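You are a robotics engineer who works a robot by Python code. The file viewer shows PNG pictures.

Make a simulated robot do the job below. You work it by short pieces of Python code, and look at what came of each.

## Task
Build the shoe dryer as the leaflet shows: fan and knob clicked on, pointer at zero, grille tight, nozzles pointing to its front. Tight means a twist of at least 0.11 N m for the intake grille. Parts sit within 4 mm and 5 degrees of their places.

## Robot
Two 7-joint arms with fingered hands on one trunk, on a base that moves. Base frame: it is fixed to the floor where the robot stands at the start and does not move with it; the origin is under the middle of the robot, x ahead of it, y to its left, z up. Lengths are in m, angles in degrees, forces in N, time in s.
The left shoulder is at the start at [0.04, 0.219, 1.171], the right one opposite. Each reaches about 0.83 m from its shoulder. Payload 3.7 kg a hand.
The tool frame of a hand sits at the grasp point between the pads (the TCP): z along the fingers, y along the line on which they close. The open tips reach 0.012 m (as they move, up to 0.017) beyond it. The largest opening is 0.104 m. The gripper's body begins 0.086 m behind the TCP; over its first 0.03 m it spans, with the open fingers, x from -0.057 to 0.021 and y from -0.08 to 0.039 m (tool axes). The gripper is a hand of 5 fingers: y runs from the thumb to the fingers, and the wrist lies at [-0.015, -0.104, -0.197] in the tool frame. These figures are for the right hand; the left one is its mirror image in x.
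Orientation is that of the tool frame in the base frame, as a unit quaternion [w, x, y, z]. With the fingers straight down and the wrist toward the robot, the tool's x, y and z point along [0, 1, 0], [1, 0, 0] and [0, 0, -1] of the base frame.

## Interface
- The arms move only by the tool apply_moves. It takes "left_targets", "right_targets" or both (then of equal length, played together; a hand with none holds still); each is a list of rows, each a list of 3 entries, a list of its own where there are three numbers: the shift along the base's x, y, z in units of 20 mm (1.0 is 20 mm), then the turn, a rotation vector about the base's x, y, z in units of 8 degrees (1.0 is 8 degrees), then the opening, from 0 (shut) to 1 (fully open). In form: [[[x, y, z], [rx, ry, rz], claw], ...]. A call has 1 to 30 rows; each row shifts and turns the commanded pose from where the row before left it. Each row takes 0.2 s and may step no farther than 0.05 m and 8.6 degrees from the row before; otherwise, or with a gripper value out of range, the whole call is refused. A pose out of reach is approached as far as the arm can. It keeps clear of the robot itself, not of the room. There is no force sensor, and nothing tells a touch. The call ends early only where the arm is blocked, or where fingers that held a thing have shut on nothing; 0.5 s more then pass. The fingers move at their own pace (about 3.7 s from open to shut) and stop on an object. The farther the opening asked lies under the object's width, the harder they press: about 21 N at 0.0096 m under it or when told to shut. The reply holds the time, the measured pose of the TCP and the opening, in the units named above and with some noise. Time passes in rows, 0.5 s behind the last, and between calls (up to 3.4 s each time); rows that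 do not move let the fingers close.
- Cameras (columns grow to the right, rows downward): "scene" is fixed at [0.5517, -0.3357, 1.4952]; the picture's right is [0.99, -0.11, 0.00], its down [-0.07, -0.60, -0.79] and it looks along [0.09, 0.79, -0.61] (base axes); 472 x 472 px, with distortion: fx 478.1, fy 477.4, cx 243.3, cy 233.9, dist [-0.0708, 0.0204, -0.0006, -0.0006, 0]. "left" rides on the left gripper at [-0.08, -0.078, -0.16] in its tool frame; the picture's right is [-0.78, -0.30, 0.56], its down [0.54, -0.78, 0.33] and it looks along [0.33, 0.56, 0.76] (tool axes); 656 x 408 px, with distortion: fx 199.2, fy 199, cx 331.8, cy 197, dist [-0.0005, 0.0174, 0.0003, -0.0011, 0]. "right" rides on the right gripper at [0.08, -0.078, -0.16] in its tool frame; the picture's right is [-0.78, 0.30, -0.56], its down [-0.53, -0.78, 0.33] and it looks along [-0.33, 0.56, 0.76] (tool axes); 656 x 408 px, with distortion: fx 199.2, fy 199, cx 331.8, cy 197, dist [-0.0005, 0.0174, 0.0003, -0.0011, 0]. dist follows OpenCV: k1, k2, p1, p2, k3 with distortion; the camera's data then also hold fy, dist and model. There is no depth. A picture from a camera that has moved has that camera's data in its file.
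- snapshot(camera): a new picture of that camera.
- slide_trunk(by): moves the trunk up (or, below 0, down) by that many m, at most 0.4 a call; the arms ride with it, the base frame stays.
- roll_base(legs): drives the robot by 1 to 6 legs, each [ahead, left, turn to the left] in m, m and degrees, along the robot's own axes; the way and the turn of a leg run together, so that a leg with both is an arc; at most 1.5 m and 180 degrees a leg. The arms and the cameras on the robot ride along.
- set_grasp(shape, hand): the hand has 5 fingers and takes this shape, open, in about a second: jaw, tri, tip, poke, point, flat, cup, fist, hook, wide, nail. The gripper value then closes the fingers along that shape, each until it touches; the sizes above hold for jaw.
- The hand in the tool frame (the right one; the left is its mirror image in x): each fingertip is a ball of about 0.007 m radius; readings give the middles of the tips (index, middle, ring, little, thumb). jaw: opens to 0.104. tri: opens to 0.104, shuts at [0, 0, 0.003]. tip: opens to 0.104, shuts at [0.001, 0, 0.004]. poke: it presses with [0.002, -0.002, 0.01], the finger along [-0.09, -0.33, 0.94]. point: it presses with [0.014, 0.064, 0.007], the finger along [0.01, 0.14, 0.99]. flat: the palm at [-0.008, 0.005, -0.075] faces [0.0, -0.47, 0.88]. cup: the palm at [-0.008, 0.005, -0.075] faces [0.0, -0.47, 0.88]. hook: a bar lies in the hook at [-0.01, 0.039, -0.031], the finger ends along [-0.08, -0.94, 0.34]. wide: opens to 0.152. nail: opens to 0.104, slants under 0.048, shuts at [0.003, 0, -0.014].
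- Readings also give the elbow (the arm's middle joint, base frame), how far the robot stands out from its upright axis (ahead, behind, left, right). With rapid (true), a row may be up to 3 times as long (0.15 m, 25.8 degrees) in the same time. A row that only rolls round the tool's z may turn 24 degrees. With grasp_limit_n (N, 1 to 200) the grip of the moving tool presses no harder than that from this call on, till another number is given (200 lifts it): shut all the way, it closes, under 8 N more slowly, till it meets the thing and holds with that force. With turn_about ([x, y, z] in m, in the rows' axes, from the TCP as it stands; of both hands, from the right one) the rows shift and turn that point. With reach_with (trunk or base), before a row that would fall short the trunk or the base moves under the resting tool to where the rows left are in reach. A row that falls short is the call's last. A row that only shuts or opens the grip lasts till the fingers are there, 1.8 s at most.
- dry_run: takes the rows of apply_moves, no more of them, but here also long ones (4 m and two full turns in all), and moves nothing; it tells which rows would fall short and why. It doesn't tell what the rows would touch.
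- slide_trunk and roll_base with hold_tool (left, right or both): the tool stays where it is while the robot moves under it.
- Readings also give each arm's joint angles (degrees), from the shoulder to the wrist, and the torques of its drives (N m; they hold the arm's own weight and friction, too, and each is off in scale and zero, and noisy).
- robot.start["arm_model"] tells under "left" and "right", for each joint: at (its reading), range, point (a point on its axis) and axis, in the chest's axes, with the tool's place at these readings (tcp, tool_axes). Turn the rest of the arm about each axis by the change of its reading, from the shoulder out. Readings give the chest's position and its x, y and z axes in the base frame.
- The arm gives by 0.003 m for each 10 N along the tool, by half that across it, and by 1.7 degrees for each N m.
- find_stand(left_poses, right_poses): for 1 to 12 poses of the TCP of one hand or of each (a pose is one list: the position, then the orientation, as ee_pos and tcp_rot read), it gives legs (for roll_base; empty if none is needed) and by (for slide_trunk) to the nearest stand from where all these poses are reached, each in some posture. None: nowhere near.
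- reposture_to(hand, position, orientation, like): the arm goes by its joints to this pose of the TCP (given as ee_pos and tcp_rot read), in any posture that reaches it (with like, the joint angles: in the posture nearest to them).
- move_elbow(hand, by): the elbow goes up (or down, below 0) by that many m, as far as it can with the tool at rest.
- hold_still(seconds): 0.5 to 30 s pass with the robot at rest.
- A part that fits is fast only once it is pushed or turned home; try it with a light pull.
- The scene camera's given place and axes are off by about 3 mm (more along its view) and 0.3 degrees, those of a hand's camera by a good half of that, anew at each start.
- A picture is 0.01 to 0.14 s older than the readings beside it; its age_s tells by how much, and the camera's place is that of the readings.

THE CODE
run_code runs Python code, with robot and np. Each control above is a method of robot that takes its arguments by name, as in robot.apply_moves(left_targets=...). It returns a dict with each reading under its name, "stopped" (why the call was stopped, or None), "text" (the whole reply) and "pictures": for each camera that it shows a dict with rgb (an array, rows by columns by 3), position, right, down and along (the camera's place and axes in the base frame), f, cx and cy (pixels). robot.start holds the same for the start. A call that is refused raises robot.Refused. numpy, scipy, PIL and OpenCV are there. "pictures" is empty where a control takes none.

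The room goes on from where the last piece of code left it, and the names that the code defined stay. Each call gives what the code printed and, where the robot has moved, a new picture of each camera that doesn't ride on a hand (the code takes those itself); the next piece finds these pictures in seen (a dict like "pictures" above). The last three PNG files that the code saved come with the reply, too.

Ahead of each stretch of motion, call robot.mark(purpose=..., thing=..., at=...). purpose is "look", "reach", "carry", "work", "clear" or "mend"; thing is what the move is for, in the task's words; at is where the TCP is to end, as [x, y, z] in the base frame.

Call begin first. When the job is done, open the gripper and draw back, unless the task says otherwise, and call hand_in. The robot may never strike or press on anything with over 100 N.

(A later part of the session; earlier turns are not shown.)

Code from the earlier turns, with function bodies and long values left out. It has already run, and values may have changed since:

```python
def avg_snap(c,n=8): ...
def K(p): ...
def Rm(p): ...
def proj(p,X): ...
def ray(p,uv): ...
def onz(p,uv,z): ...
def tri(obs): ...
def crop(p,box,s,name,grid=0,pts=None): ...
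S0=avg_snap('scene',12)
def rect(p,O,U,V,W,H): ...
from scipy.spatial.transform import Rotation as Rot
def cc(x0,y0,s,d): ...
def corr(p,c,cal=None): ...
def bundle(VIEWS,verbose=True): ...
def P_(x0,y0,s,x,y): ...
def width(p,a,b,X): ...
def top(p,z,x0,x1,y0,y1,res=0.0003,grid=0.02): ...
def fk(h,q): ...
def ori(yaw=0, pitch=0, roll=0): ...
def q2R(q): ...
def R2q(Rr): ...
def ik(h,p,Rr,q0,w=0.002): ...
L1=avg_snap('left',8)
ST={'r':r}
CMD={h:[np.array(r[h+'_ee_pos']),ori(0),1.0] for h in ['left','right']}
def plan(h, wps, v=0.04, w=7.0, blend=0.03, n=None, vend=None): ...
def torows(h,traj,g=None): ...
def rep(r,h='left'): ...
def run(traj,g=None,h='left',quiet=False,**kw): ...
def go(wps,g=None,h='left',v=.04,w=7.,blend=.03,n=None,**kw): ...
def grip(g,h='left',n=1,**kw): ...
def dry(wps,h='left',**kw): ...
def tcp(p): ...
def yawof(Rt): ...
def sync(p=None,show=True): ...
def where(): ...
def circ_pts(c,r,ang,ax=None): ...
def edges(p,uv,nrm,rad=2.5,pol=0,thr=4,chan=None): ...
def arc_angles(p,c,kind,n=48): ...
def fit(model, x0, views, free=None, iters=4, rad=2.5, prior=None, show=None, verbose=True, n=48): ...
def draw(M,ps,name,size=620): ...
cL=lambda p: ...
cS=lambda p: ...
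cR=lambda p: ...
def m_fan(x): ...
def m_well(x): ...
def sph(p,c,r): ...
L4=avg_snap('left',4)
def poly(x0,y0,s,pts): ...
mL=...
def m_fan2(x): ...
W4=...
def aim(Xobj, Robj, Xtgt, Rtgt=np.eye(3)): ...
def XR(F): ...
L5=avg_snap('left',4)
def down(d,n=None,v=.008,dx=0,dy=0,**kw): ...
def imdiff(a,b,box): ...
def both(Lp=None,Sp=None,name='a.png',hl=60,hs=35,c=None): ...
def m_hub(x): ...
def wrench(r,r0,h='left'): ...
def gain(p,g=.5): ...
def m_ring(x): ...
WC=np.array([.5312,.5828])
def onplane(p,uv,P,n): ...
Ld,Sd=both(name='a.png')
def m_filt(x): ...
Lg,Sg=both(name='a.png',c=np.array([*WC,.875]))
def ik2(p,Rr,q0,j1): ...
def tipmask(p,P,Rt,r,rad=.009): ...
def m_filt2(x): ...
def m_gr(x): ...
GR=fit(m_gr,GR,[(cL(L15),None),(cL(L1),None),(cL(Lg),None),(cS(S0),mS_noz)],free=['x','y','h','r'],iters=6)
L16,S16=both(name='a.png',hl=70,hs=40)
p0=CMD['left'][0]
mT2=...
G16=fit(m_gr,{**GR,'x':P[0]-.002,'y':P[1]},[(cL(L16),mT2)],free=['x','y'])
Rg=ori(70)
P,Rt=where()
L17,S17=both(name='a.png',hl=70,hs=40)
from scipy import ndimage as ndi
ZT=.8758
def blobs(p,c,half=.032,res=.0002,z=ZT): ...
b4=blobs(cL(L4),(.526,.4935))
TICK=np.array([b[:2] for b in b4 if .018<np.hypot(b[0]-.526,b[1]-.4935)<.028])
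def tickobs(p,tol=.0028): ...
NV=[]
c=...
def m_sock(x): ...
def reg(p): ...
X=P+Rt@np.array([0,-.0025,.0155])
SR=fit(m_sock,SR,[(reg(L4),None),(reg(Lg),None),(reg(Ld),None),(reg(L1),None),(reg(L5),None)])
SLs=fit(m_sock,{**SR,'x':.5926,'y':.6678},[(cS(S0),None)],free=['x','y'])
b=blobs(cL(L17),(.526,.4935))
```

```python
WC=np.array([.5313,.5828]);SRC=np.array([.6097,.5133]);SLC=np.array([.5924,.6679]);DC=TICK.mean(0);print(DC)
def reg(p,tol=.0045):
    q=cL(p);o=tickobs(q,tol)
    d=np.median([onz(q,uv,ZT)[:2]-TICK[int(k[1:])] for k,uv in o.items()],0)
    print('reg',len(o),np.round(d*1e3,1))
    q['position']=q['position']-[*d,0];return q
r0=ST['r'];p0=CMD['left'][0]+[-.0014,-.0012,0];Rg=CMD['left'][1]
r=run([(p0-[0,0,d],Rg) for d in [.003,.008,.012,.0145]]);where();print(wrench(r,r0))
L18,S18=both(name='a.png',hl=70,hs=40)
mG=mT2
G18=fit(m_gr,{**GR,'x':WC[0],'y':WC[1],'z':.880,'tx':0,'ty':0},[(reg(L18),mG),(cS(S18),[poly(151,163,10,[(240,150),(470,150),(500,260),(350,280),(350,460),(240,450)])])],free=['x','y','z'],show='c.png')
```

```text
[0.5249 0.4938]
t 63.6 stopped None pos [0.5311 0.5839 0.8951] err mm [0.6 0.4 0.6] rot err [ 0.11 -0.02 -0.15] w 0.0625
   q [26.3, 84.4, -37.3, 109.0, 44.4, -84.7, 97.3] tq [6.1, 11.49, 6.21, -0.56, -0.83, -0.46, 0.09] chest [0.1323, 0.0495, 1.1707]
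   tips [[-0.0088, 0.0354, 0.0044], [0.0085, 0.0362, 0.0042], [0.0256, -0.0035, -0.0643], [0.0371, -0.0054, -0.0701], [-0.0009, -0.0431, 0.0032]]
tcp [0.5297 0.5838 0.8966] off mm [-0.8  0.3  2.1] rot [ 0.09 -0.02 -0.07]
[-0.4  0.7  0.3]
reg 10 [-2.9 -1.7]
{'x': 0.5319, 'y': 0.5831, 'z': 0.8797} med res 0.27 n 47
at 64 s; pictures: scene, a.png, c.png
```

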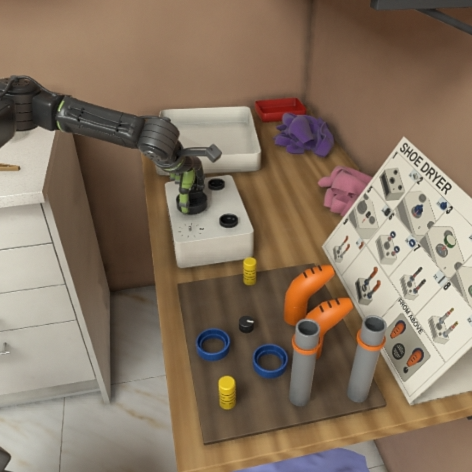

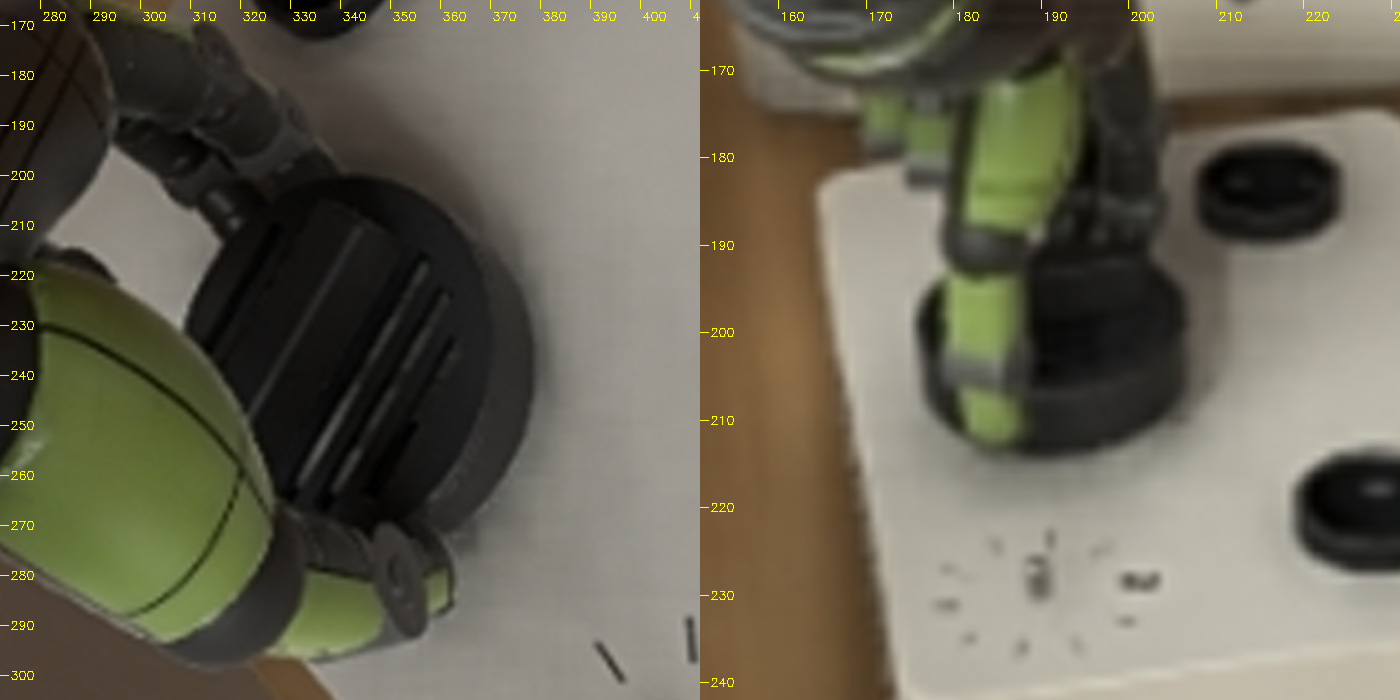

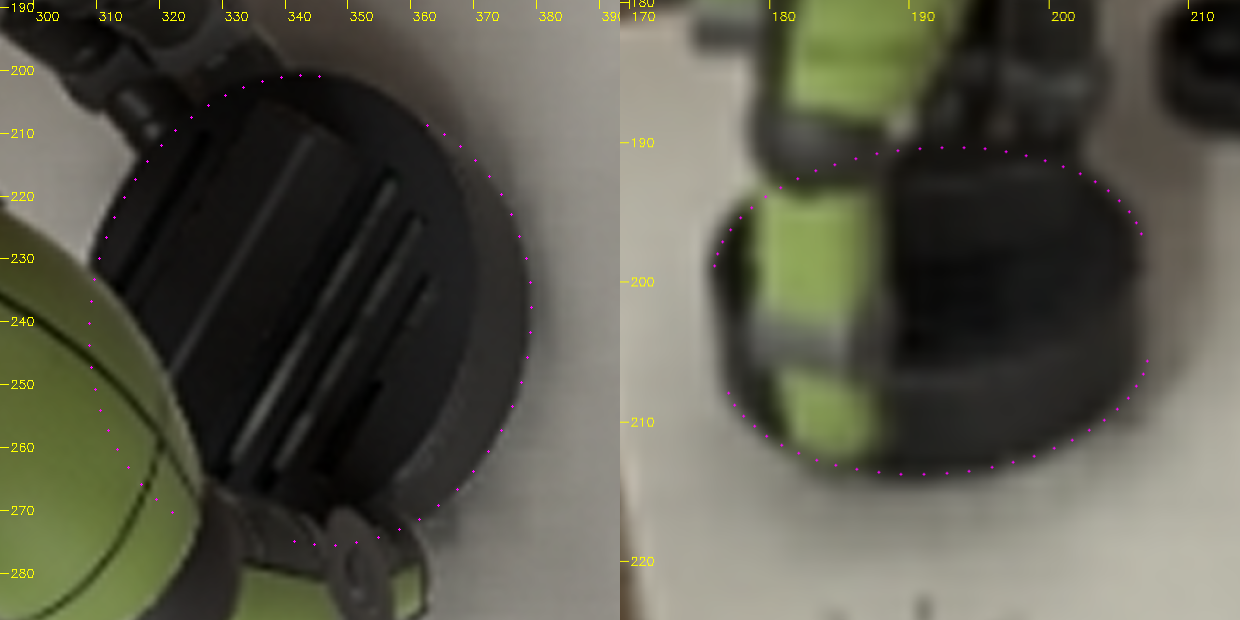

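```python
robot.mark(purpose='work',thing='intake grille',at=[.531,.582,.891])
r0=ST['r']
r=down(.0035,n=2);where();print(wrench(r,r0))
GO=np.array([0,-.0025,0])
def twist(deg,step=10,dz=0,g=None,o=None,**kw):
    o=GO if o is None else o
    P,Rt=CMD['left'][:2];c=P+Rt@o;n=int(np.ceil(abs(deg)/step));tr=[]
    for i in range(1,n+1):
        R2=Rot.from_euler('z',deg*i/n,degrees=True).as_matrix()@Rt
        tr.append((c-R2@o+[0,0,dz*i/n],R2))
    return run(tr,g,**kw)
def barangle(Lp,z=.8965):
    q=cL(Lp);P,Rt=tcp(Lp);c=P+Rt@GO;h=.03;N=200
    im=rect(q,np.array([c[0]+h,c[1]+h,z]),np.array([0,-2*h,0]),np.array([-2*h,0,0]),N,N).astype(float)
    gr=np.log(im.mean(2)+5);m=(im[...,1]-im[...,2]<8)&(np.hypot(*np.meshgrid(np.arange(N)-N/2,np.arange(N)-N/2))<N*.45)
    m=ndi.binary_erosion(m,iterations=10)
    gx=-ndi.gaussian_filter(gr,2,order=(1,0));gy=-ndi.gaussian_filter(gr,2,order=(0,1))
    a=np.degrees(np.angle(((gx+1j*gy)**2)[m].sum())/2)
    return round(a,1),round(yawof(Rt),1),round((a-yawof(Rt)+90)%180-90,1)
print('bar normal, hand yaw, rel',barangle(L16,.8275),barangle(L18))
L19=avg_snap('left',3);print(barangle(L19));r1=r
r=twist(-24,step=8);where();print(wrench(r,r0))
L20,S20=both(name='a.png',hl=70,hs=40);print(barangle(L20))
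def dryerpose(Sp):
    a=fit(m_sock,{**SR,'x':.6094,'y':.5124},[(cS(Sp),None)],free=['x','y'],verbose=False);b=fit(m_sock,SLs,[(cS(Sp),None)],free=['x','y'],verbose=False)
    print('sockets moved mm',np.round([(a['x']-.6094)*1e3,(a['y']-.5124)*1e3,(b['x']-.5925)*1e3,(b['y']-.6674)*1e3],1))
dryerpose(S20)
```

```text
t 64.2 stopped None pos [0.5321 0.5835 0.8938] err mm [1.6 0.  2.8] rot err [ 0.09 -0.13 -0.15] w 0.0624
   q [26.1, 84.5, -37.4, 109.0, 44.2, -84.4, 97.5] tq [3.91, 10.01, 4.67, -0.79, -0.14, -0.44, 0.01] chest [0.1335, 0.0487, 1.1697]
   tips [[-0.0088, 0.0354, 0.0044], [0.0085, 0.0362, 0.0042], [0.0256, -0.0035, -0.0643], [0.0371, -0.0054, -0.0701], [-0.0009, -0.0431, 0.0032]]
tcp [0.5303 0.584  0.895 ] off mm [-0.1  0.5  4. ] rot [ 0.18 -0.21 -0.03]
[-0.3 -0.5 -5.2]
bar normal, hand yaw, rel (np.float64(11.5), np.float64(-20.1), np.float64(31.6)) (np.float64(-78.3), np.float64(69.9), np.float64(31.8))
(np.float64(-78.0), np.float64(70.0), np.float64(32.0))
t 65.3 stopped None pos [0.5316 0.5813 0.894 ] err mm [ 0.2 -1.6  3. ] rot err [ 0.34 -0.38  0.21] w 0.0624
   q [21.4, 95.5, -41.1, 110.9, 47.9, -58.8, 82.7] tq [3.01, 10.49, 4.04, -0.7, 0.0, -0.14, 0.11] chest [0.1335, 0.0489, 1.1697]
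   tips [[-0.0088, 0.0354, 0.0044], [0.0085, 0.0362, 0.0042], [0.0256, -0.0035, -0.0643], [0.0371, -0.0054, -0.0701], [-0.0009, -0.0431, 0.0032]]
tcp [0.5321 0.5835 0.8964] off mm [0.7 0.5 5.4] rot [ 0.36 -0.37  0.26]
[ 1.  -1.2 -6.9]
(np.float64(77.6), np.float64(46.3), np.float64(31.3))
sockets moved mm [ 0.1 -0.  -0.8  0.3]
at 65 s; pictures: scene, a.png
```

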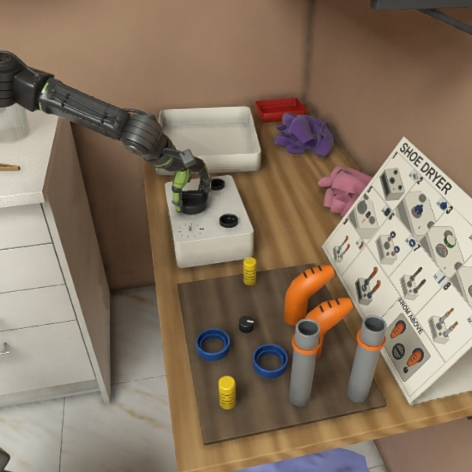

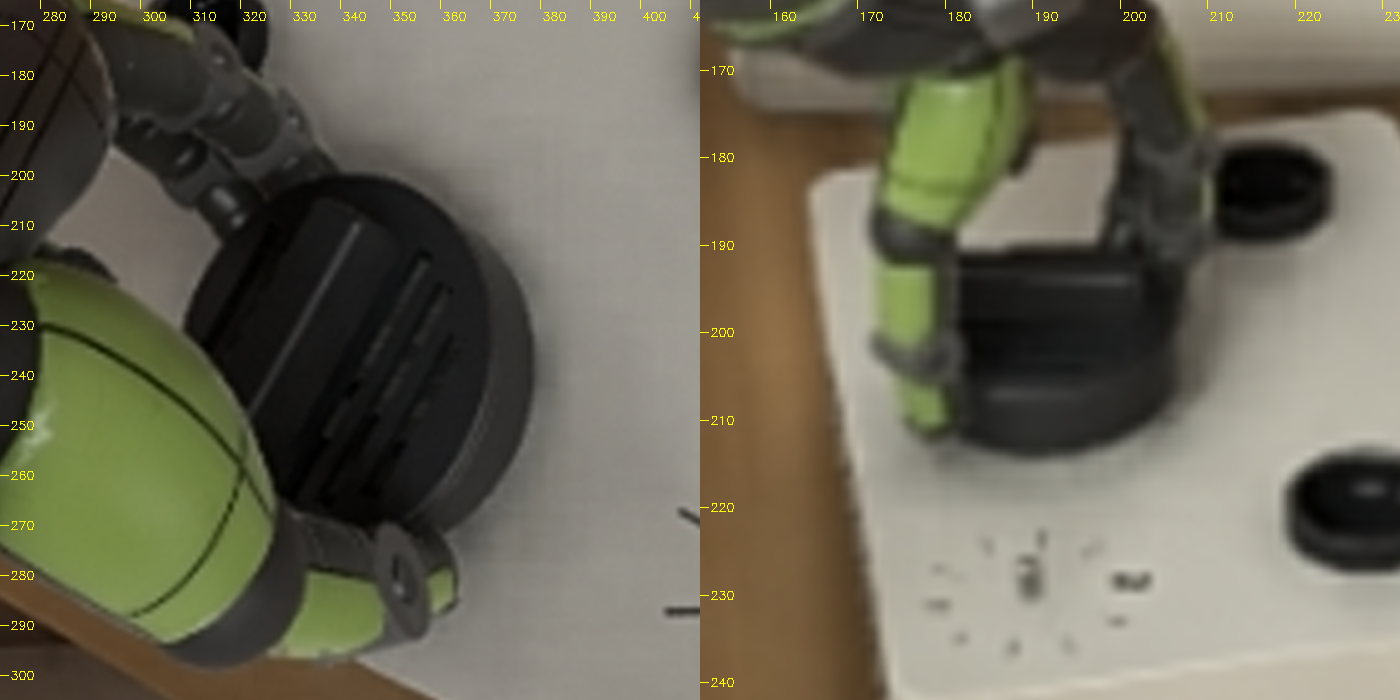

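```python
print(ST['r']['left_elbow'])
r=robot.move_elbow(hand='left',by=-0.14);rep(r);print(r['left_elbow']);ST['r']=r
def state():
    Lp=avg_snap('left',3);Sp=avg_snap('scene',3);P,Rt=tcp(Lp)
    a=barangle(Lp);print('   bar',[float(v) for v in a],'tcp z %.4f'%P[2],'rot',np.round(np.degrees(Rot.from_matrix(Rt@CMD['left'][1].T).as_rotvec()),2),'F',wrench(ST['r'],r0),'elbow',ST['r']['left_elbow'][2]);dryerpose(Sp)
    return a,Lp,Sp
a,_,_=state()
for i in range(4):
    r=twist(-32,step=8,dz=-.0002)
    a,L21,S21=state()
    if r['stopped'] or a[2]>34: break
both(L21,S21,hl=70,hs=40);
```

```text
[0.1785, 0.5845, 1.1957]
t 68.2 stopped None pos [0.5315 0.581  0.8941] err mm [ 0.1 -1.9  3.1] rot err [ 0.02 -0.26  0.21] w 0.0632
   q [39.9, 94.5, -57.4, 111.1, 48.1, -60.6, 80.5] tq [3.39, 8.77, 4.27, -1.14, -0.2, -0.33, -0.04] chest [0.132, 0.0494, 1.1672]
   tips [[-0.0089, 0.037, 0.0054], [0.0085, 0.0362, 0.0042], [0.0256, -0.0035, -0.0643], [0.0371, -0.0054, -0.0701], [0.0002, -0.0425, 0.0024]]
[0.1776, 0.5867, 1.181]
   bar [79.5, 46.3, 33.2] tcp z 0.8964 rot [ 0.24 -0.41  0.25] F [ 2.2  0.1 -8.5] elbow 1.181
sockets moved mm [-0.  -0.2 -0.8  0.2]
t 69.5 stopped None pos [0.5324 0.5822 0.8948] err mm [0.3 0.5 4. ] rot err [ 0.2  -0.3  -0.19] w 0.0632
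   q [36.0, 100.6, -58.6, 105.4, 69.4, -33.2, 36.8] tq [2.1, 9.0, 4.43, -0.87, 0.18, -0.02, 0.01] chest [0.132, 0.0499, 1.1672]
   tips [[-0.0089, 0.037, 0.0054], [0.0085, 0.0362, 0.0042], [0.0256, -0.0035, -0.0643], [0.0371, -0.0054, -0.0701], [0.0002, -0.0425, 0.0024]]
   bar [44.4, 13.9, 30.6] tcp z 0.8957 rot [ 0.12 -0.41 -0.11] F [ 3.1 -3.4 -7.4] elbow 1.2075
sockets moved mm [ 0.  -0.  -0.7  0.3]
t 70.9 stopped None pos [0.5331 0.5808 0.8935] err mm [1.1 0.4 2.9] rot err [-0.03 -0.16  0.34] w 0.0639
   q [40.5, 97.4, -61.1, 92.1, 117.9, -36.7, -36.7] tq [3.44, 8.69, 4.31, -1.12, 0.15, -0.25, 0.09] chest [0.1321, 0.0496, 1.1672]
   tips [[-0.009, 0.0363, 0.0048], [0.0085, 0.0362, 0.0042], [0.0256, -0.0035, -0.0643], [0.0371, -0.0054, -0.0701], [0.0002, -0.0425, 0.0024]]
   bar [14.2, -17.6, 31.8] tcp z 0.8953 rot [-0.09 -0.2   0.36] F [ 4.  -3.6 -5.4] elbow 1.1906
sockets moved mm [-0.   0.1 -0.4 -0.1]
t 72.0 stopped None pos [0.5326 0.5795 0.8942] err mm [1.4 0.3 3.8] rot err [ 0.15 -0.07  0.13] w 0.0643
   q [45.7, 87.7, -58.2, 75.3, 128.1, -63.7, -75.5] tq [4.36, 7.53, 4.78, -0.98, 0.26, -0.5, 0.04] chest [0.1329, 0.0506, 1.1674]
   tips [[-0.009, 0.0363, 0.0048], [0.0089, 0.0365, 0.004], [0.0256, -0.0035, -0.0643], [0.0371, -0.0054, -0.0701], [0.0002, -0.0425, 0.0024]]
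   bar [-19.3, -49.9, 30.6] tcp z 0.8939 rot [ 0.17 -0.12  0.09] F [ 2.7 -5.5 -4. ] elbow 1.1541
sockets moved mm [-0.   0.1 -0.5 -0.4]
t 73.2 stopped None pos [0.5322 0.5795 0.8926] err mm [2.2 0.8 2.4] rot err [ 0.02 -0.23  0.38] w 0.0645
   q [53.8, 74.5, -54.5, 57.8, 118.4, -92.6, -101.6] tq [5.19, 8.25, 3.6, -0.12, 0.39, -1.08, 0.19] chest [0.1325, 0.0495, 1.1664]
   tips [[-0.0081, 0.0373, 0.0042], [0.0092, 0.0357, 0.0036], [0.0256, -0.0035, -0.0643], [0.0371, -0.0054, -0.0701], [0.0002, -0.0425, 0.0024]]
   bar [-49.4, -81.7, 32.2] tcp z 0.8941 rot [-0.08 -0.21  0.34] F [-1.3 -7.7 -3. ] elbow 1.1171
sockets moved mm [ 0.  -0.   0.1  0.4]
at 73 s; pictures: scene, a.png
```

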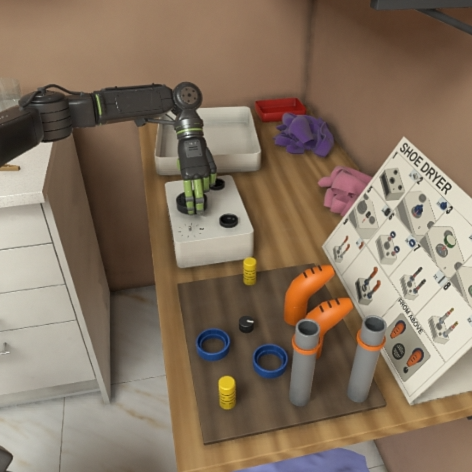

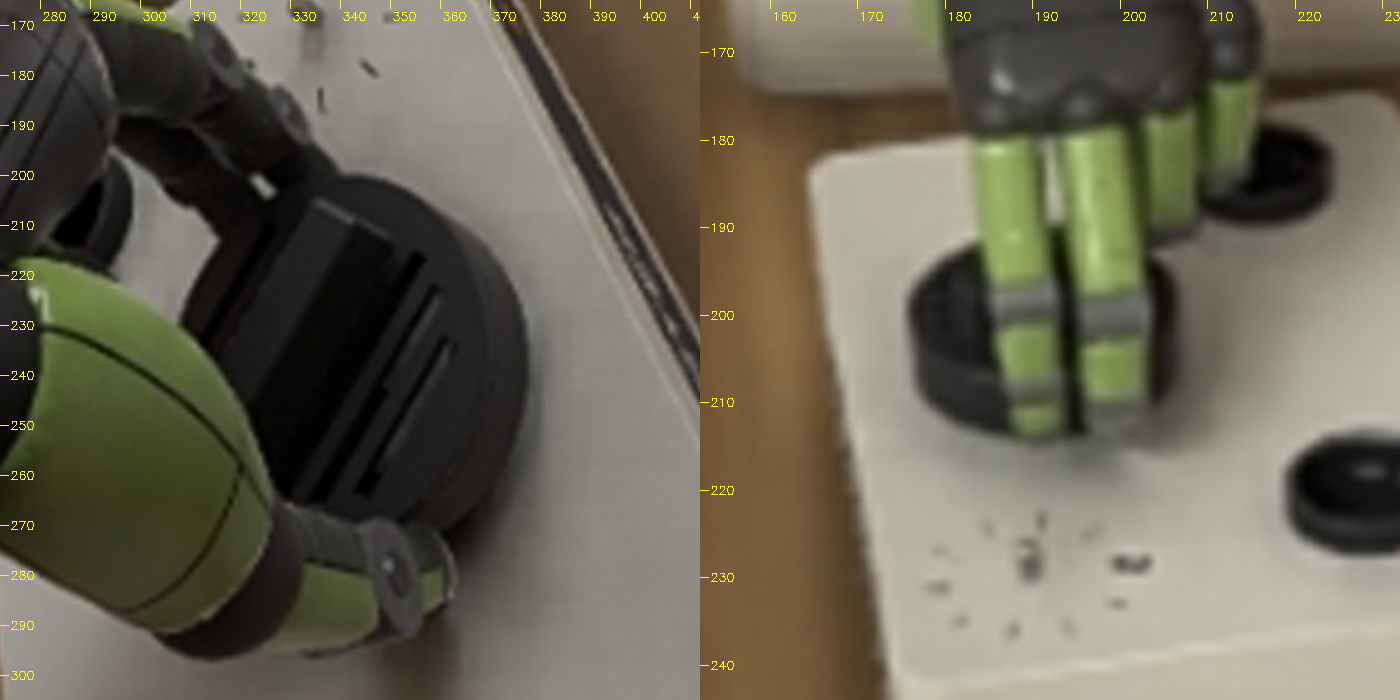

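```python
def grz(Sp,yawmask):
    return fit(m_gr,{**GR,'x':.5313,'y':.5828,'z':.878},[(cS(Sp),yawmask)],free=['z'],rad=1.5)
P,Rt=CMD['left'][:2];c=P+Rt@GO+[.0008,0,.0018]
tr=[(P+[.0004,0,.001],Rt),(c-Rt@GO,Rt),(c-Rt@GO,Rt)]
n=18
for i in range(1,n+1):
    R2=Rot.from_euler('z',152*i/n,degrees=True).as_matrix()@Rt;tr.append((c-R2@GO,R2))
# pure rolls may be faster: keep the TCP on the axis while winding back
tr=[(P+[.0004,0,.001],Rt),(c-Rt@GO,Rt),(c,Rt)]+[(c,Rot.from_euler('z',a,degrees=True).as_matrix()@Rt) for a in [8,24,45,66,87,108,129,145,152]]
tr.append((c-tr[-1][1]@GO,tr[-1][1]))
print(robot.dry_run(left_targets=torows('left',tr,.8))['text'])
r=run(tr,g=.8);r0=r
a,L22,S22=state();P,Rt=tcp(L22)
G22=fit(m_gr,{**GR,'x':WC[0],'y':WC[1],'z':.878,'tx':0,'ty':0},[(reg(L22),mT2[:1]),(cS(S22),tipmask(cS(S22),P,Rt,r))],free=['x','y','z'],show='c.png')
both(L22,S22,hl=70,hs=40);
```

```text
every row is in reach
left fingertips at the last pose, as now bent (base frame): [[0.551, 0.616, 0.889], [0.535, 0.62, 0.889], [0.506, 0.588, 0.958], [0.495, 0.591, 0.964], [0.517, 0.544, 0.89]]
t 76.5 stopped None pos [0.5322 0.5845 0.8935] err mm [0.9 1.  1.5] rot err [ 0.19 -0.27  0.3 ] w 0.0846
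   q [34.9, 85.3, -46.5, 109.0, 45.1, -84.1, 98.3] tq [7.23, 9.03, 6.46, -0.74, -0.65, -0.45, 0.0] chest [0.1338, 0.049, 1.1656]
   tips [[-0.0078, 0.0496, 0.0038], [0.0098, 0.0492, 0.0038], [0.0248, -0.0069, -0.0561], [0.0364, -0.0093, -0.0621], [0.0001, -0.05, 0.0036]]
   bar [-48.7, 70.3, 61.0] tcp z 0.8945 rot [ 0.21 -0.31  0.28] F [0. 0. 0.] elbow 1.1418
sockets moved mm [-0.1 -0.1 -0.1 -0. ]
reg 10 [-2.4 -1.1]
{'x': 0.5321, 'y': 0.5823, 'z': 0.8808} med res 0.24 n 44
at 76 s; pictures: scene, c.png, a.png
```

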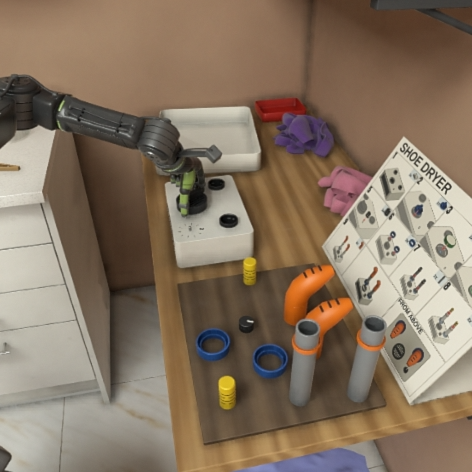

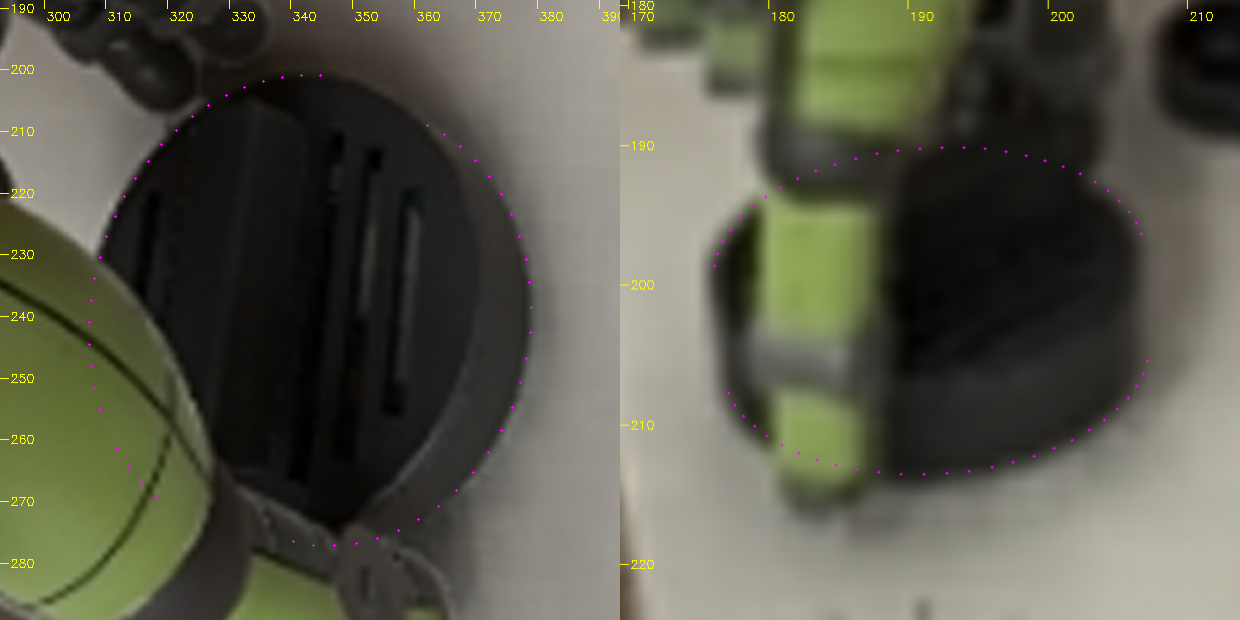

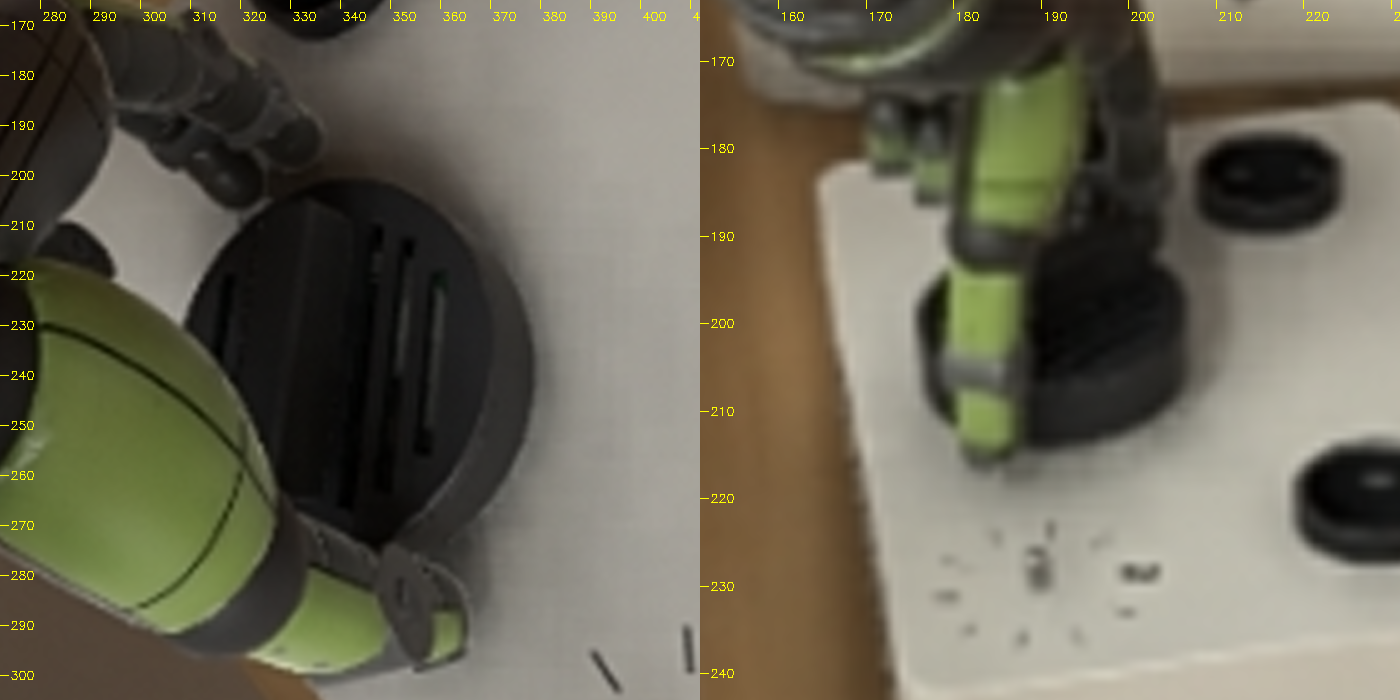

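```python
mfix=[np.array([(177,180),(204,180),(204,196),(189,196),(189,220),(177,220)])]
for s_ in [S18,S22]: grz(s_,mfix)
r=grip(0,grasp_limit_n=10);a0,_,_=state()
def stroke(deg,dz,a0,step=8):
    r=twist(deg,step=step,dz=dz);a,Lp,Sp=state();P,Rt=tcp(Lp)
    grz(Sp,tipmask(cS(Sp),P,Rt,r))
    return r,abs((a[2]-a0[2]+90)%180-90),Lp,Sp
r,slip,L23,S23=stroke(-8,-.003,a0)
for i in range(4):
    r,slip,L23,S23=stroke(-32,-.0003,a0)
    if r['stopped'] or slip>3: break
both(L23,S23,hl=70,hs=40);
```

```text
{'z': 0.8792} med res 0.26 n 18
{'z': 0.8788} med res 0.14 n 18
t 78.4 stopped None pos [0.5319 0.5843 0.8923] err mm [0.6 0.8 0.3] rot err [ 0.09 -0.13 -0.04] w 0.0662
   q [34.9, 85.3, -46.5, 109.0, 45.2, -84.0, 98.2] tq [6.72, 9.76, 6.42, -0.11, -0.65, -0.21, 0.16] chest [0.134, 0.0493, 1.1656]
   tips [[-0.0077, 0.0345, 0.0039], [0.0089, 0.0342, 0.0045], [0.0252, -0.0074, -0.0613], [0.0365, -0.0075, -0.0662], [0.0, -0.045, 0.0019]]
   bar [-47.5, 70.1, 62.4] tcp z 0.8940 rot [ 0.13 -0.2   0.13] F [ 0.8 -0.3 -0.2] elbow 1.1418
sockets moved mm [-0.1 -0.1 -0.1 -0.1]
t 79.0 stopped None pos [0.5321 0.5847 0.8918] err mm [0.5 1.4 2.8] rot err [ 0.19 -0.17 -0.13] w 0.0652
   q [33.3, 88.7, -47.3, 109.9, 45.8, -75.9, 92.7] tq [4.29, 9.2, 4.39, 0.55, -0.01, -0.11, 0.01] chest [0.1333, 0.0487, 1.1656]
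   tips [[-0.0087, 0.0354, 0.0037], [0.0089, 0.0342, 0.0045], [0.025, -0.0055, -0.0656], [0.0371, -0.0059, -0.0702], [-0.0003, -0.0452, 0.0032]]
   bar [-55.4, 61.9, 62.7] tcp z 0.8934 rot [ 0.26 -0.11 -0.05] F [ 0.4 -1.2 -5. ] elbow 1.1582
sockets moved mm [ 0.   0.  -0.2 -0.1]
{'z': 0.8788} med res 0.13 n 18
t 80.3 stopped None pos [0.5337 0.5831 0.8925] err mm [1.1 0.7 3.8] rot err [ 0.16  0.04 -0.1 ] w 0.0648
   q [29.2, 98.9, -50.9, 108.8, 54.7, -44.3, 63.9] tq [2.85, 9.0, 4.59, -0.76, 0.35, -0.04, 0.1] chest [0.1338, 0.0493, 1.1656]
   tips [[-0.0087, 0.0354, 0.0037], [0.0089, 0.0342, 0.0045], [0.0247, -0.0051, -0.065], [0.0377, -0.0066, -0.0705], [-0.0003, -0.0439, 0.0026]]
   bar [-88.5, 29.8, 61.7] tcp z 0.8926 rot [ 0.08 -0.01 -0.15] F [-0.1 -3.  -5.2] elbow 1.2012
sockets moved mm [ 0.   0.1 -1.   0. ]
{'z': 0.8789} med res 0.15 n 27
t 81.4 stopped None pos [0.5347 0.5823 0.8909] err mm [1.8 1.3 2.5] rot err [ 0.08 -0.24  0.38] w 0.0648
   q [26.7, 101.1, -51.6, 99.5, 97.1, -27.3, -1.3] tq [2.61, 10.77, 4.1, -0.87, 0.28, -0.56, 0.02] chest [0.1343, 0.0492, 1.1656]
   tips [[-0.0087, 0.0354, 0.0037], [0.0091, 0.0356, 0.0046], [0.0247, -0.0051, -0.065], [0.0377, -0.0066, -0.0705], [-0.0003, -0.0439, 0.0026]]
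   bar [59.5, -1.8, 61.3] tcp z 0.8929 rot [ 0.22 -0.28  0.21] F [-1.9 -2.3 -1.2] elbow 1.215
sockets moved mm [ 0.1  0.1 -0.8  0.3]
{'z': 0.8788} med res 0.14 n 31
t 82.8 stopped None pos [0.535  0.5791 0.8912] err mm [ 2.5 -0.6  3.1] rot err [-0.09 -0.31  0.21] w 0.0646
   q [36.4, 93.2, -54.4, 83.7, 128.1, -48.5, -60.3] tq [4.33, 10.79, 4.69, -1.52, 0.01, -0.56, 0.12] chest [0.134, 0.0488, 1.1656]
   tips [[-0.0087, 0.0354, 0.0037], [0.0091, 0.0356, 0.0046], [0.0247, -0.0051, -0.065], [0.0377, -0.0066, -0.0705], [-0.0003, -0.0439, 0.0026]]
   bar [27.1, -33.7, 60.9] tcp z 0.8907 rot [-0.12 -0.42  0.25] F [-1.2 -1.1  0.3] elbow 1.1753
sockets moved mm [ 0.  -0.  -0.5 -0.2]
{'z': 0.8785} med res 0.14 n 22
t 83.9 stopped None pos [0.5323 0.5784 0.8906] err mm [ 0.9 -0.4  2.8] rot err [-0.29 -0.3   0.13] w 0.0666
   q [43.5, 80.3, -48.7, 66.2, 123.1, -79.6, -88.4] tq [5.44, 9.95, 4.34, -1.3, -0.06, -0.98, 0.17] chest [0.134, 0.0503, 1.166]
   tips [[-0.0087, 0.0354, 0.0037], [0.0091, 0.0356, 0.0046], [0.0247, -0.0051, -0.065], [0.0377, -0.0066, -0.0705], [0.0013, -0.0442, 0.0038]]
   bar [-6.5, -65.9, 59.4] tcp z 0.8919 rot [-0.22 -0.18  0.09] F [-2.3 -2.4 -0.1] elbow 1.1266
sockets moved mm [-0.   0.  -0.7 -0.5]
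{'z': 0.878} med res 0.08 n 16
at 84 s; pictures: scene, a.png
```

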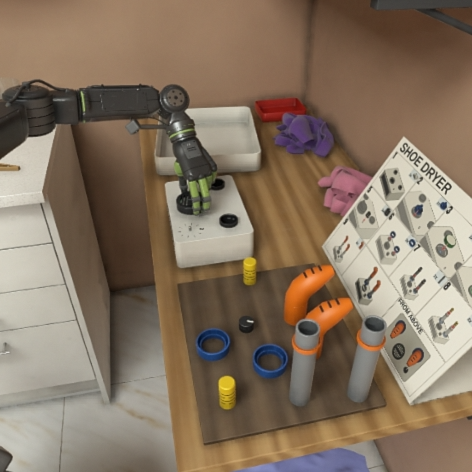

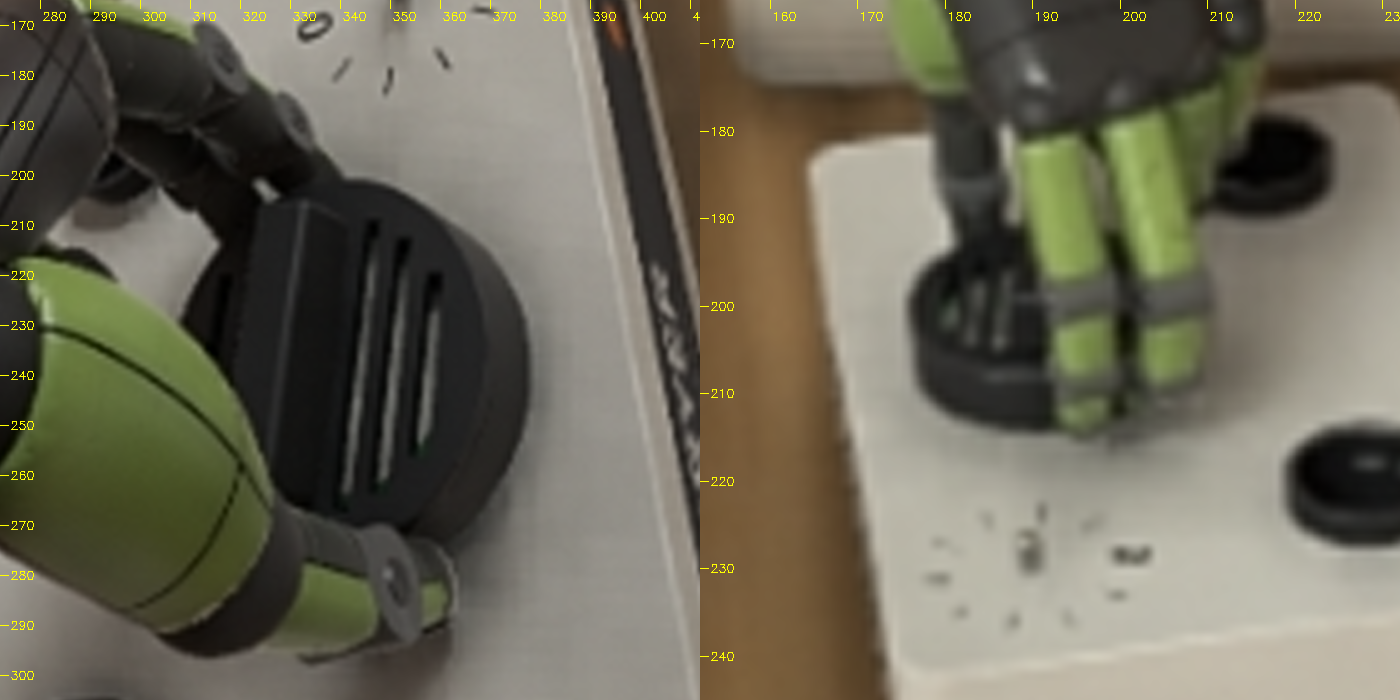

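```python
r,slip,L23,S23=stroke(-20,-.0005,(0,0,60.5))
def windback(to,lift=.0025):
    P,Rt=CMD['left'][:2];c=P+Rt@GO+[0,0,lift];A=to-yawof(Rt)
    fr=np.array([8,24,45,66,87,108,129,145,152])/152
    tr=[(P+[0,0,lift/2],Rt),(c-Rt@GO,Rt),(c,Rt)]+[(c,Rot.from_euler('z',a,degrees=True).as_matrix()@Rt) for a in fr*A]
    tr.append((c-tr[-1][1]@GO,tr[-1][1]))
    return run(tr,g=.8)
if slip<3:
    r0=windback(70);a,L24,S24=state();grz(S24,mfix)
    r=grip(0,grasp_limit_n=10);a0,_,_=state()
    r,slip,L25,S25=stroke(-24,-.002,a0)
    for i in range(4):
        if r['stopped'] or slip>3.5: break
        r,slip,L25,S25=stroke(-32,-.0003,a0)
    both(L25,S25,hl=70,hs=40)
```

```text
t 84.9 stopped None pos [0.5324 0.5766 0.8897] err mm [ 1.8 -2.   2.4] rot err [ 0.01 -0.34  0.13] w 0.0648
   q [51.2, 71.8, -48.2, 55.9, 114.1, -96.8, -104.4] tq [6.74, 8.8, 2.95, -0.92, -0.16, -0.88, 0.09] chest [0.1341, 0.0501, 1.166]
   tips [[-0.0075, 0.0349, 0.0046], [0.0092, 0.034, 0.0037], [0.0247, -0.0051, -0.065], [0.0377, -0.0066, -0.0705], [0.0001, -0.0437, 0.0029]]
   bar [-25.0, -85.7, 60.7] tcp z 0.8913 rot [-0.08 -0.32  0.27] F [-1.9 -3.4 -2.3] elbow 1.1056
sockets moved mm [-0.   0.  -0.4  0.3]
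{'z': 0.8781} med res 0.13 n 23
t 88.4 stopped None pos [0.5309 0.5836 0.89  ] err mm [-0.4  0.1  0.2] rot err [0.02 0.11 0.19] w 0.0839
   q [24.1, 83.9, -34.7, 108.8, 44.1, -85.2, 96.9] tq [6.79, 10.14, 6.17, -0.55, -0.63, -0.31, 0.07] chest [0.1332, 0.0498, 1.1666]
   tips [[-0.0082, 0.0479, 0.0043], [0.0091, 0.049, 0.0046], [0.0246, -0.0068, -0.0548], [0.0355, -0.008, -0.061], [-0.0001, -0.0497, 0.003]]
   bar [-24.7, 70.1, 85.2] tcp z 0.8920 rot [0.17 0.12 0.05] F [0. 0. 0.] elbow 1.1342
sockets moved mm [ 0.1  0.  -0.   0. ]
{'z': 0.8778} med res 0.09 n 18
t 90.1 stopped None pos [0.5313 0.5838 0.8898] err mm [ 0.   0.3 -0. ] rot err [0.02 0.11 0.08] w 0.0661
   q [24.1, 83.9, -34.7, 108.8, 44.1, -85.1, 96.8] tq [6.45, 10.42, 5.7, 0.42, -0.55, -0.49, 0.12] chest [0.1335, 0.05, 1.1665]
   tips [[-0.0093, 0.0361, 0.0037], [0.0089, 0.0355, 0.0037], [0.025, -0.0077, -0.0597], [0.036, -0.0082, -0.0667], [0.0004, -0.0428, 0.0039]]
   bar [-25.0, 70.0, 85.1] tcp z 0.8917 rot [ 0.13  0.14 -0.03] F [-1.2 -0.7  0.7] elbow 1.1342
sockets moved mm [-0.  -0.  -0.1  0.1]
t 91.3 stopped None pos [0.532  0.5847 0.8891] err mm [-0.2  1.8  1.3] rot err [ 0.11 -0.04 -0.2 ] w 0.0655
   q [18.9, 95.5, -38.6, 110.6, 48.5, -58.6, 82.2] tq [3.19, 10.53, 4.85, -0.48, -0.06, -0.2, 0.03] chest [0.1331, 0.0498, 1.1666]
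   tips [[-0.0093, 0.0361, 0.0037], [0.0089, 0.0355, 0.0037], [0.0253, -0.0039, -0.0661], [0.0373, -0.0066, -0.0697], [0.0002, -0.0434, 0.0024]]
   bar [-48.7, 46.0, 85.3] tcp z 0.8906 rot [-0.   -0.09 -0.  ] F [-0.3 -0.7 -4.3] elbow 1.1906
sockets moved mm [ 0.  -0.  -0.1 -0. ]
{'z': 0.878} med res 0.14 n 21
t 92.5 stopped None pos [0.5333 0.5818 0.8894] err mm [0.4 0.1 1.9] rot err [ 0.11 -0.23 -0.03] w 0.0655
   q [13.7, 103.7, -42.1, 104.8, 69.7, -27.1, 41.0] tq [3.55, 11.81, 3.94, -1.98, 0.02, -0.08, -0.01] chest [0.133, 0.0495, 1.1666]
   tips [[-0.0093, 0.0361, 0.0037], [0.0089, 0.0355, 0.0037], [0.0253, -0.0039, -0.0661], [0.0373, -0.0066, -0.0697], [0.0002, -0.0434, 0.0024]]
   bar [-80.5, 13.9, 85.6] tcp z 0.8907 rot [ 0.14 -0.3  -0.12] F [-0.4 -0.8 -2.2] elbow 1.2301
sockets moved mm [-0.   0.  -0.7  0.3]
{'z': 0.878} med res 0.23 n 32
t 93.7 stopped None pos [0.5336 0.581  0.8891] err mm [0.8 0.6 1.9] rot err [ 0.29 -0.21 -0.07] w 0.0649
   q [24.6, 98.7, -48.6, 92.2, 122.1, -33.6, -39.3] tq [3.41, 12.12, 4.75, -2.48, -0.17, -0.4, 0.0] chest [0.1335, 0.0498, 1.1665]
   tips [[-0.0093, 0.0361, 0.0037], [0.0088, 0.0364, 0.0046], [0.0253, -0.0039, -0.0661], [0.0373, -0.0066, -0.0697], [0.0002, -0.0434, 0.0024]]
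   bar [67.2, -18.0, 85.3] tcp z 0.8893 rot [ 0.27 -0.26 -0.04] F [-1.7  0.7  0.1] elbow 1.2029
sockets moved mm [-0.1 -0.1 -0.6 -0.1]
{'z': 0.8777} med res 0.14 n 27
t 94.8 stopped None pos [0.5331 0.5782 0.8883] err mm [ 1.1 -1.   1.4] rot err [ 0.23 -0.28  0.24] w 0.0647
   q [32.2, 87.0, -44.4, 75.3, 127.2, -63.5, -75.3] tq [4.66, 11.47, 4.34, -1.69, -0.12, -0.57, 0.01] chest [0.1336, 0.0495, 1.1666]
   tips [[-0.0093, 0.0361, 0.0037], [0.0088, 0.0364, 0.0046], [0.0253, -0.0039, -0.0661], [0.0373, -0.0066, -0.0697], [0.0011, -0.0426, 0.0027]]
   bar [34.5, -49.8, 84.3] tcp z 0.8895 rot [ 0.11 -0.23  0.25] F [-1.4 -1.   0.1] elbow 1.1492
sockets moved mm [-0.  -0.  -0.8 -0.3]
{'z': 0.8772} med res 0.08 n 17
t 95.9 stopped None pos [0.5325 0.5771 0.8887] err mm [ 1.7 -1.6  2.1] rot err [-0.09 -0.35  0.15] w 0.0642
   q [45.8, 72.1, -41.7, 57.3, 113.1, -95.2, -100.9] tq [7.13, 9.73, 4.07, -0.54, 0.05, -0.56, 0.04] chest [0.1332, 0.0495, 1.1669]
   tips [[-0.0093, 0.0361, 0.0037], [0.0088, 0.0364, 0.0046], [0.0253, -0.0039, -0.0661], [0.0373, -0.0066, -0.0697], [0.0006, -0.0434, 0.0028]]
   bar [3.2, -81.8, 85.1] tcp z 0.8906 rot [-0.15 -0.34  0.18] F [-0.5 -3.2 -0.4] elbow 1.1012
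sockets moved mm [-0.   0.   0.2  0.4]
{'z': 0.8769} med res 0.13 n 25
at 96 s; pictures: scene, a.png
```

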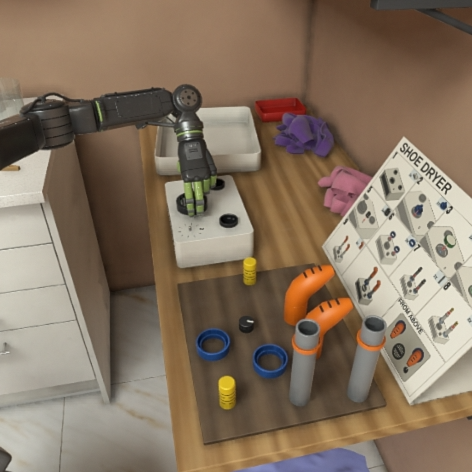

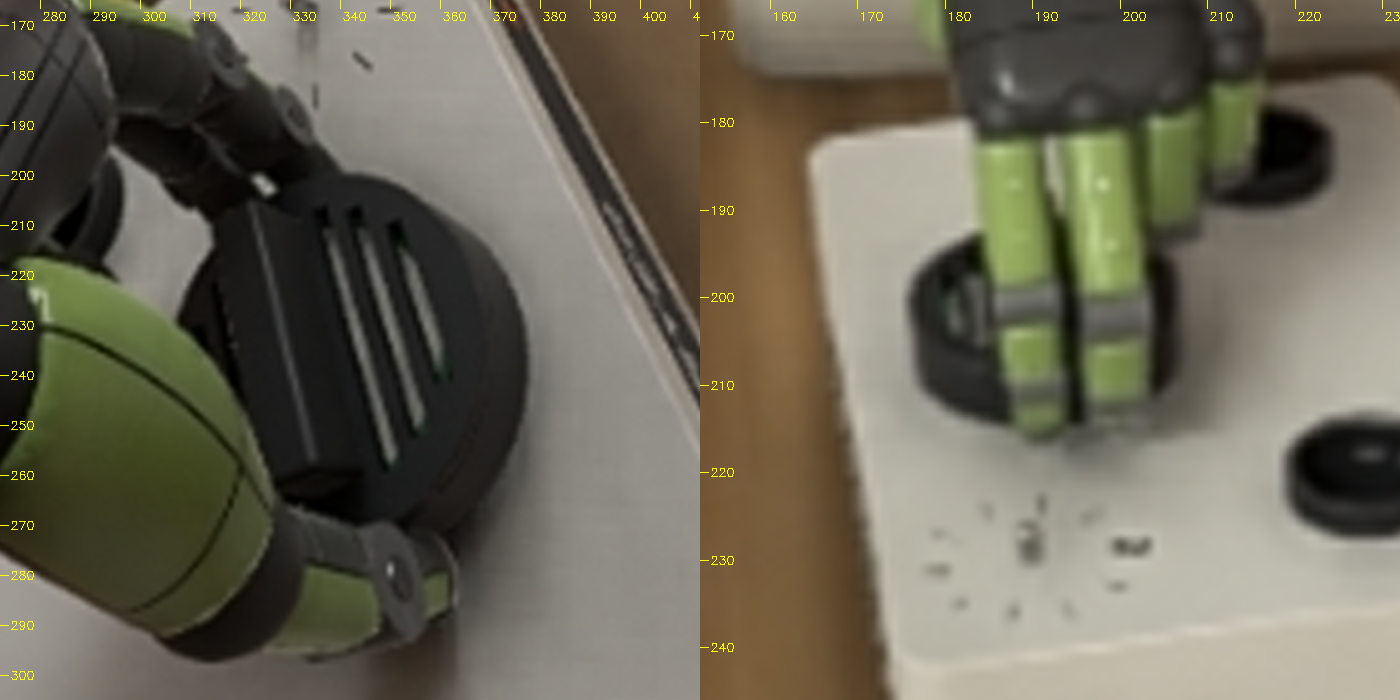

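```python
r0=windback(70,lift=.0035);a,L26,S26=state();grz(S26,mfix)
r=grip(0,grasp_limit_n=10);a0,_,_=state()
r,slip,L27,S27=stroke(-32,-.002,a0)
for i in range(4):
    if r['stopped'] or slip>3: break
    r,slip,L27,S27=stroke(-30,-.0002,a0)
both(L27,S27,hl=70,hs=40);
```

```text
t 99.5 stopped None pos [0.5329 0.585  0.8898] err mm [ 1.6  1.5 -0.3] rot err [ 0.21 -0.15 -0.04] w 0.0839
   q [20.2, 82.8, -30.4, 108.6, 43.0, -85.7, 96.3] tq [6.53, 10.49, 5.92, 0.31, -0.62, -0.31, 0.09] chest [0.1325, 0.0503, 1.1687]
   tips [[-0.0092, 0.049, 0.004], [0.0092, 0.0485, 0.0039], [0.0252, -0.0076, -0.0547], [0.0367, -0.0098, -0.0607], [0.0005, -0.0502, 0.0032]]
   bar [2.8, 70.1, -67.2] tcp z 0.8895 rot [ 0.3  -0.11  0.1 ] F [0. 0. 0.] elbow 1.1305
sockets moved mm [-0.1 -0.  -0.2 -0. ]
{'z': 0.8768} med res 0.13 n 19
t 101.2 stopped None pos [0.5329 0.5849 0.8894] err mm [ 1.6  1.4 -0.7] rot err [ 0.21 -0.15 -0.15] w 0.0651
   q [20.2, 82.8, -30.4, 108.7, 43.0, -85.6, 96.2] tq [6.25, 11.32, 6.1, 0.07, -0.5, -0.29, 0.11] chest [0.1326, 0.0504, 1.1687]
   tips [[-0.009, 0.035, 0.0037], [0.0091, 0.0348, 0.0037], [0.0249, -0.0078, -0.0602], [0.0367, -0.0078, -0.0653], [0.0003, -0.0429, 0.0034]]
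   bar [4.1, 70.0, -65.8] tcp z 0.8891 rot [ 0.32 -0.06 -0.04] F [-0.3 -0.2  0.3] elbow 1.1305
sockets moved mm [-0.  -0.  -0.2 -0. ]
t 102.5 stopped None pos [0.5333 0.584  0.8882] err mm [0.9 1.3 0.1] rot err [-0.1  -0.21 -0.05] w 0.0647
   q [13.4, 99.1, -36.9, 109.8, 50.3, -48.7, 76.8] tq [4.13, 12.08, 4.66, -1.57, -0.36, -0.57, 0.07] chest [0.1326, 0.0499, 1.1687]
   tips [[-0.009, 0.035, 0.0037], [0.0091, 0.0348, 0.0037], [0.0247, -0.0047, -0.0666], [0.0374, -0.0049, -0.0708], [-0.0009, -0.0435, 0.0038]]
   bar [-27.1, 38.1, -65.1] tcp z 0.8885 rot [ 0.09 -0.19  0.07] F [-0.7  1.6 -2.7] elbow 1.2104
sockets moved mm [-0.  -0.  -1.   0.1]
{'z': 0.8765} med res 0.12 n 22
t 103.7 stopped None pos [0.5344 0.5814 0.888 ] err mm [ 1.5 -0.1  0.1] rot err [ 0.01 -0.16 -0.13] w 0.0649
   q [6.1, 106.0, -38.0, 102.8, 81.3, -20.8, 27.3] tq [4.33, 13.53, 4.34, -2.94, -0.19, 0.15, -0.1] chest [0.1326, 0.0499, 1.1686]
   tips [[-0.0086, 0.0357, 0.0041], [0.0091, 0.0348, 0.0037], [0.0247, -0.0047, -0.0666], [0.0374, -0.0049, -0.0708], [0.0003, -0.0427, 0.0029]]
   bar [-58.6, 7.9, -66.6] tcp z 0.8891 rot [ 0.06 -0.21 -0.07] F [ 1.8  2.5 -0.6] elbow 1.2457
sockets moved mm [ 0.   0.  -0.8 -0.3]
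{'z': 0.8765} med res 0.16 n 31
t 105.0 stopped None pos [0.5345 0.5808 0.8878] err mm [1.8 0.6 0.1] rot err [ 0.06 -0.1   0.81] w 0.0629
   q [23.3, 97.6, -47.0, 90.0, 125.6, -36.0, -45.5] tq [3.5, 12.58, 4.98, -1.41, -0.24, -0.22, -0.39] chest [0.1327, 0.0503, 1.1686]
   tips [[-0.0086, 0.0357, 0.0041], [0.0104, 0.0354, 0.0046], [0.0247, -0.0047, -0.0666], [0.0374, -0.0049, -0.0708], [-0.0056, -0.0422, 0.0024]]
   bar [-77.2, -21.2, -56.0] tcp z 0.8900 rot [-0.02 -0.24  0.79] F [-0.9  1.4  0.1] elbow 1.2011
sockets moved mm [ 0.1 -0.  -0.4 -0.7]
{'z': 0.8764} med res 0.19 n 28
at 105 s; pictures: scene, a.png
```

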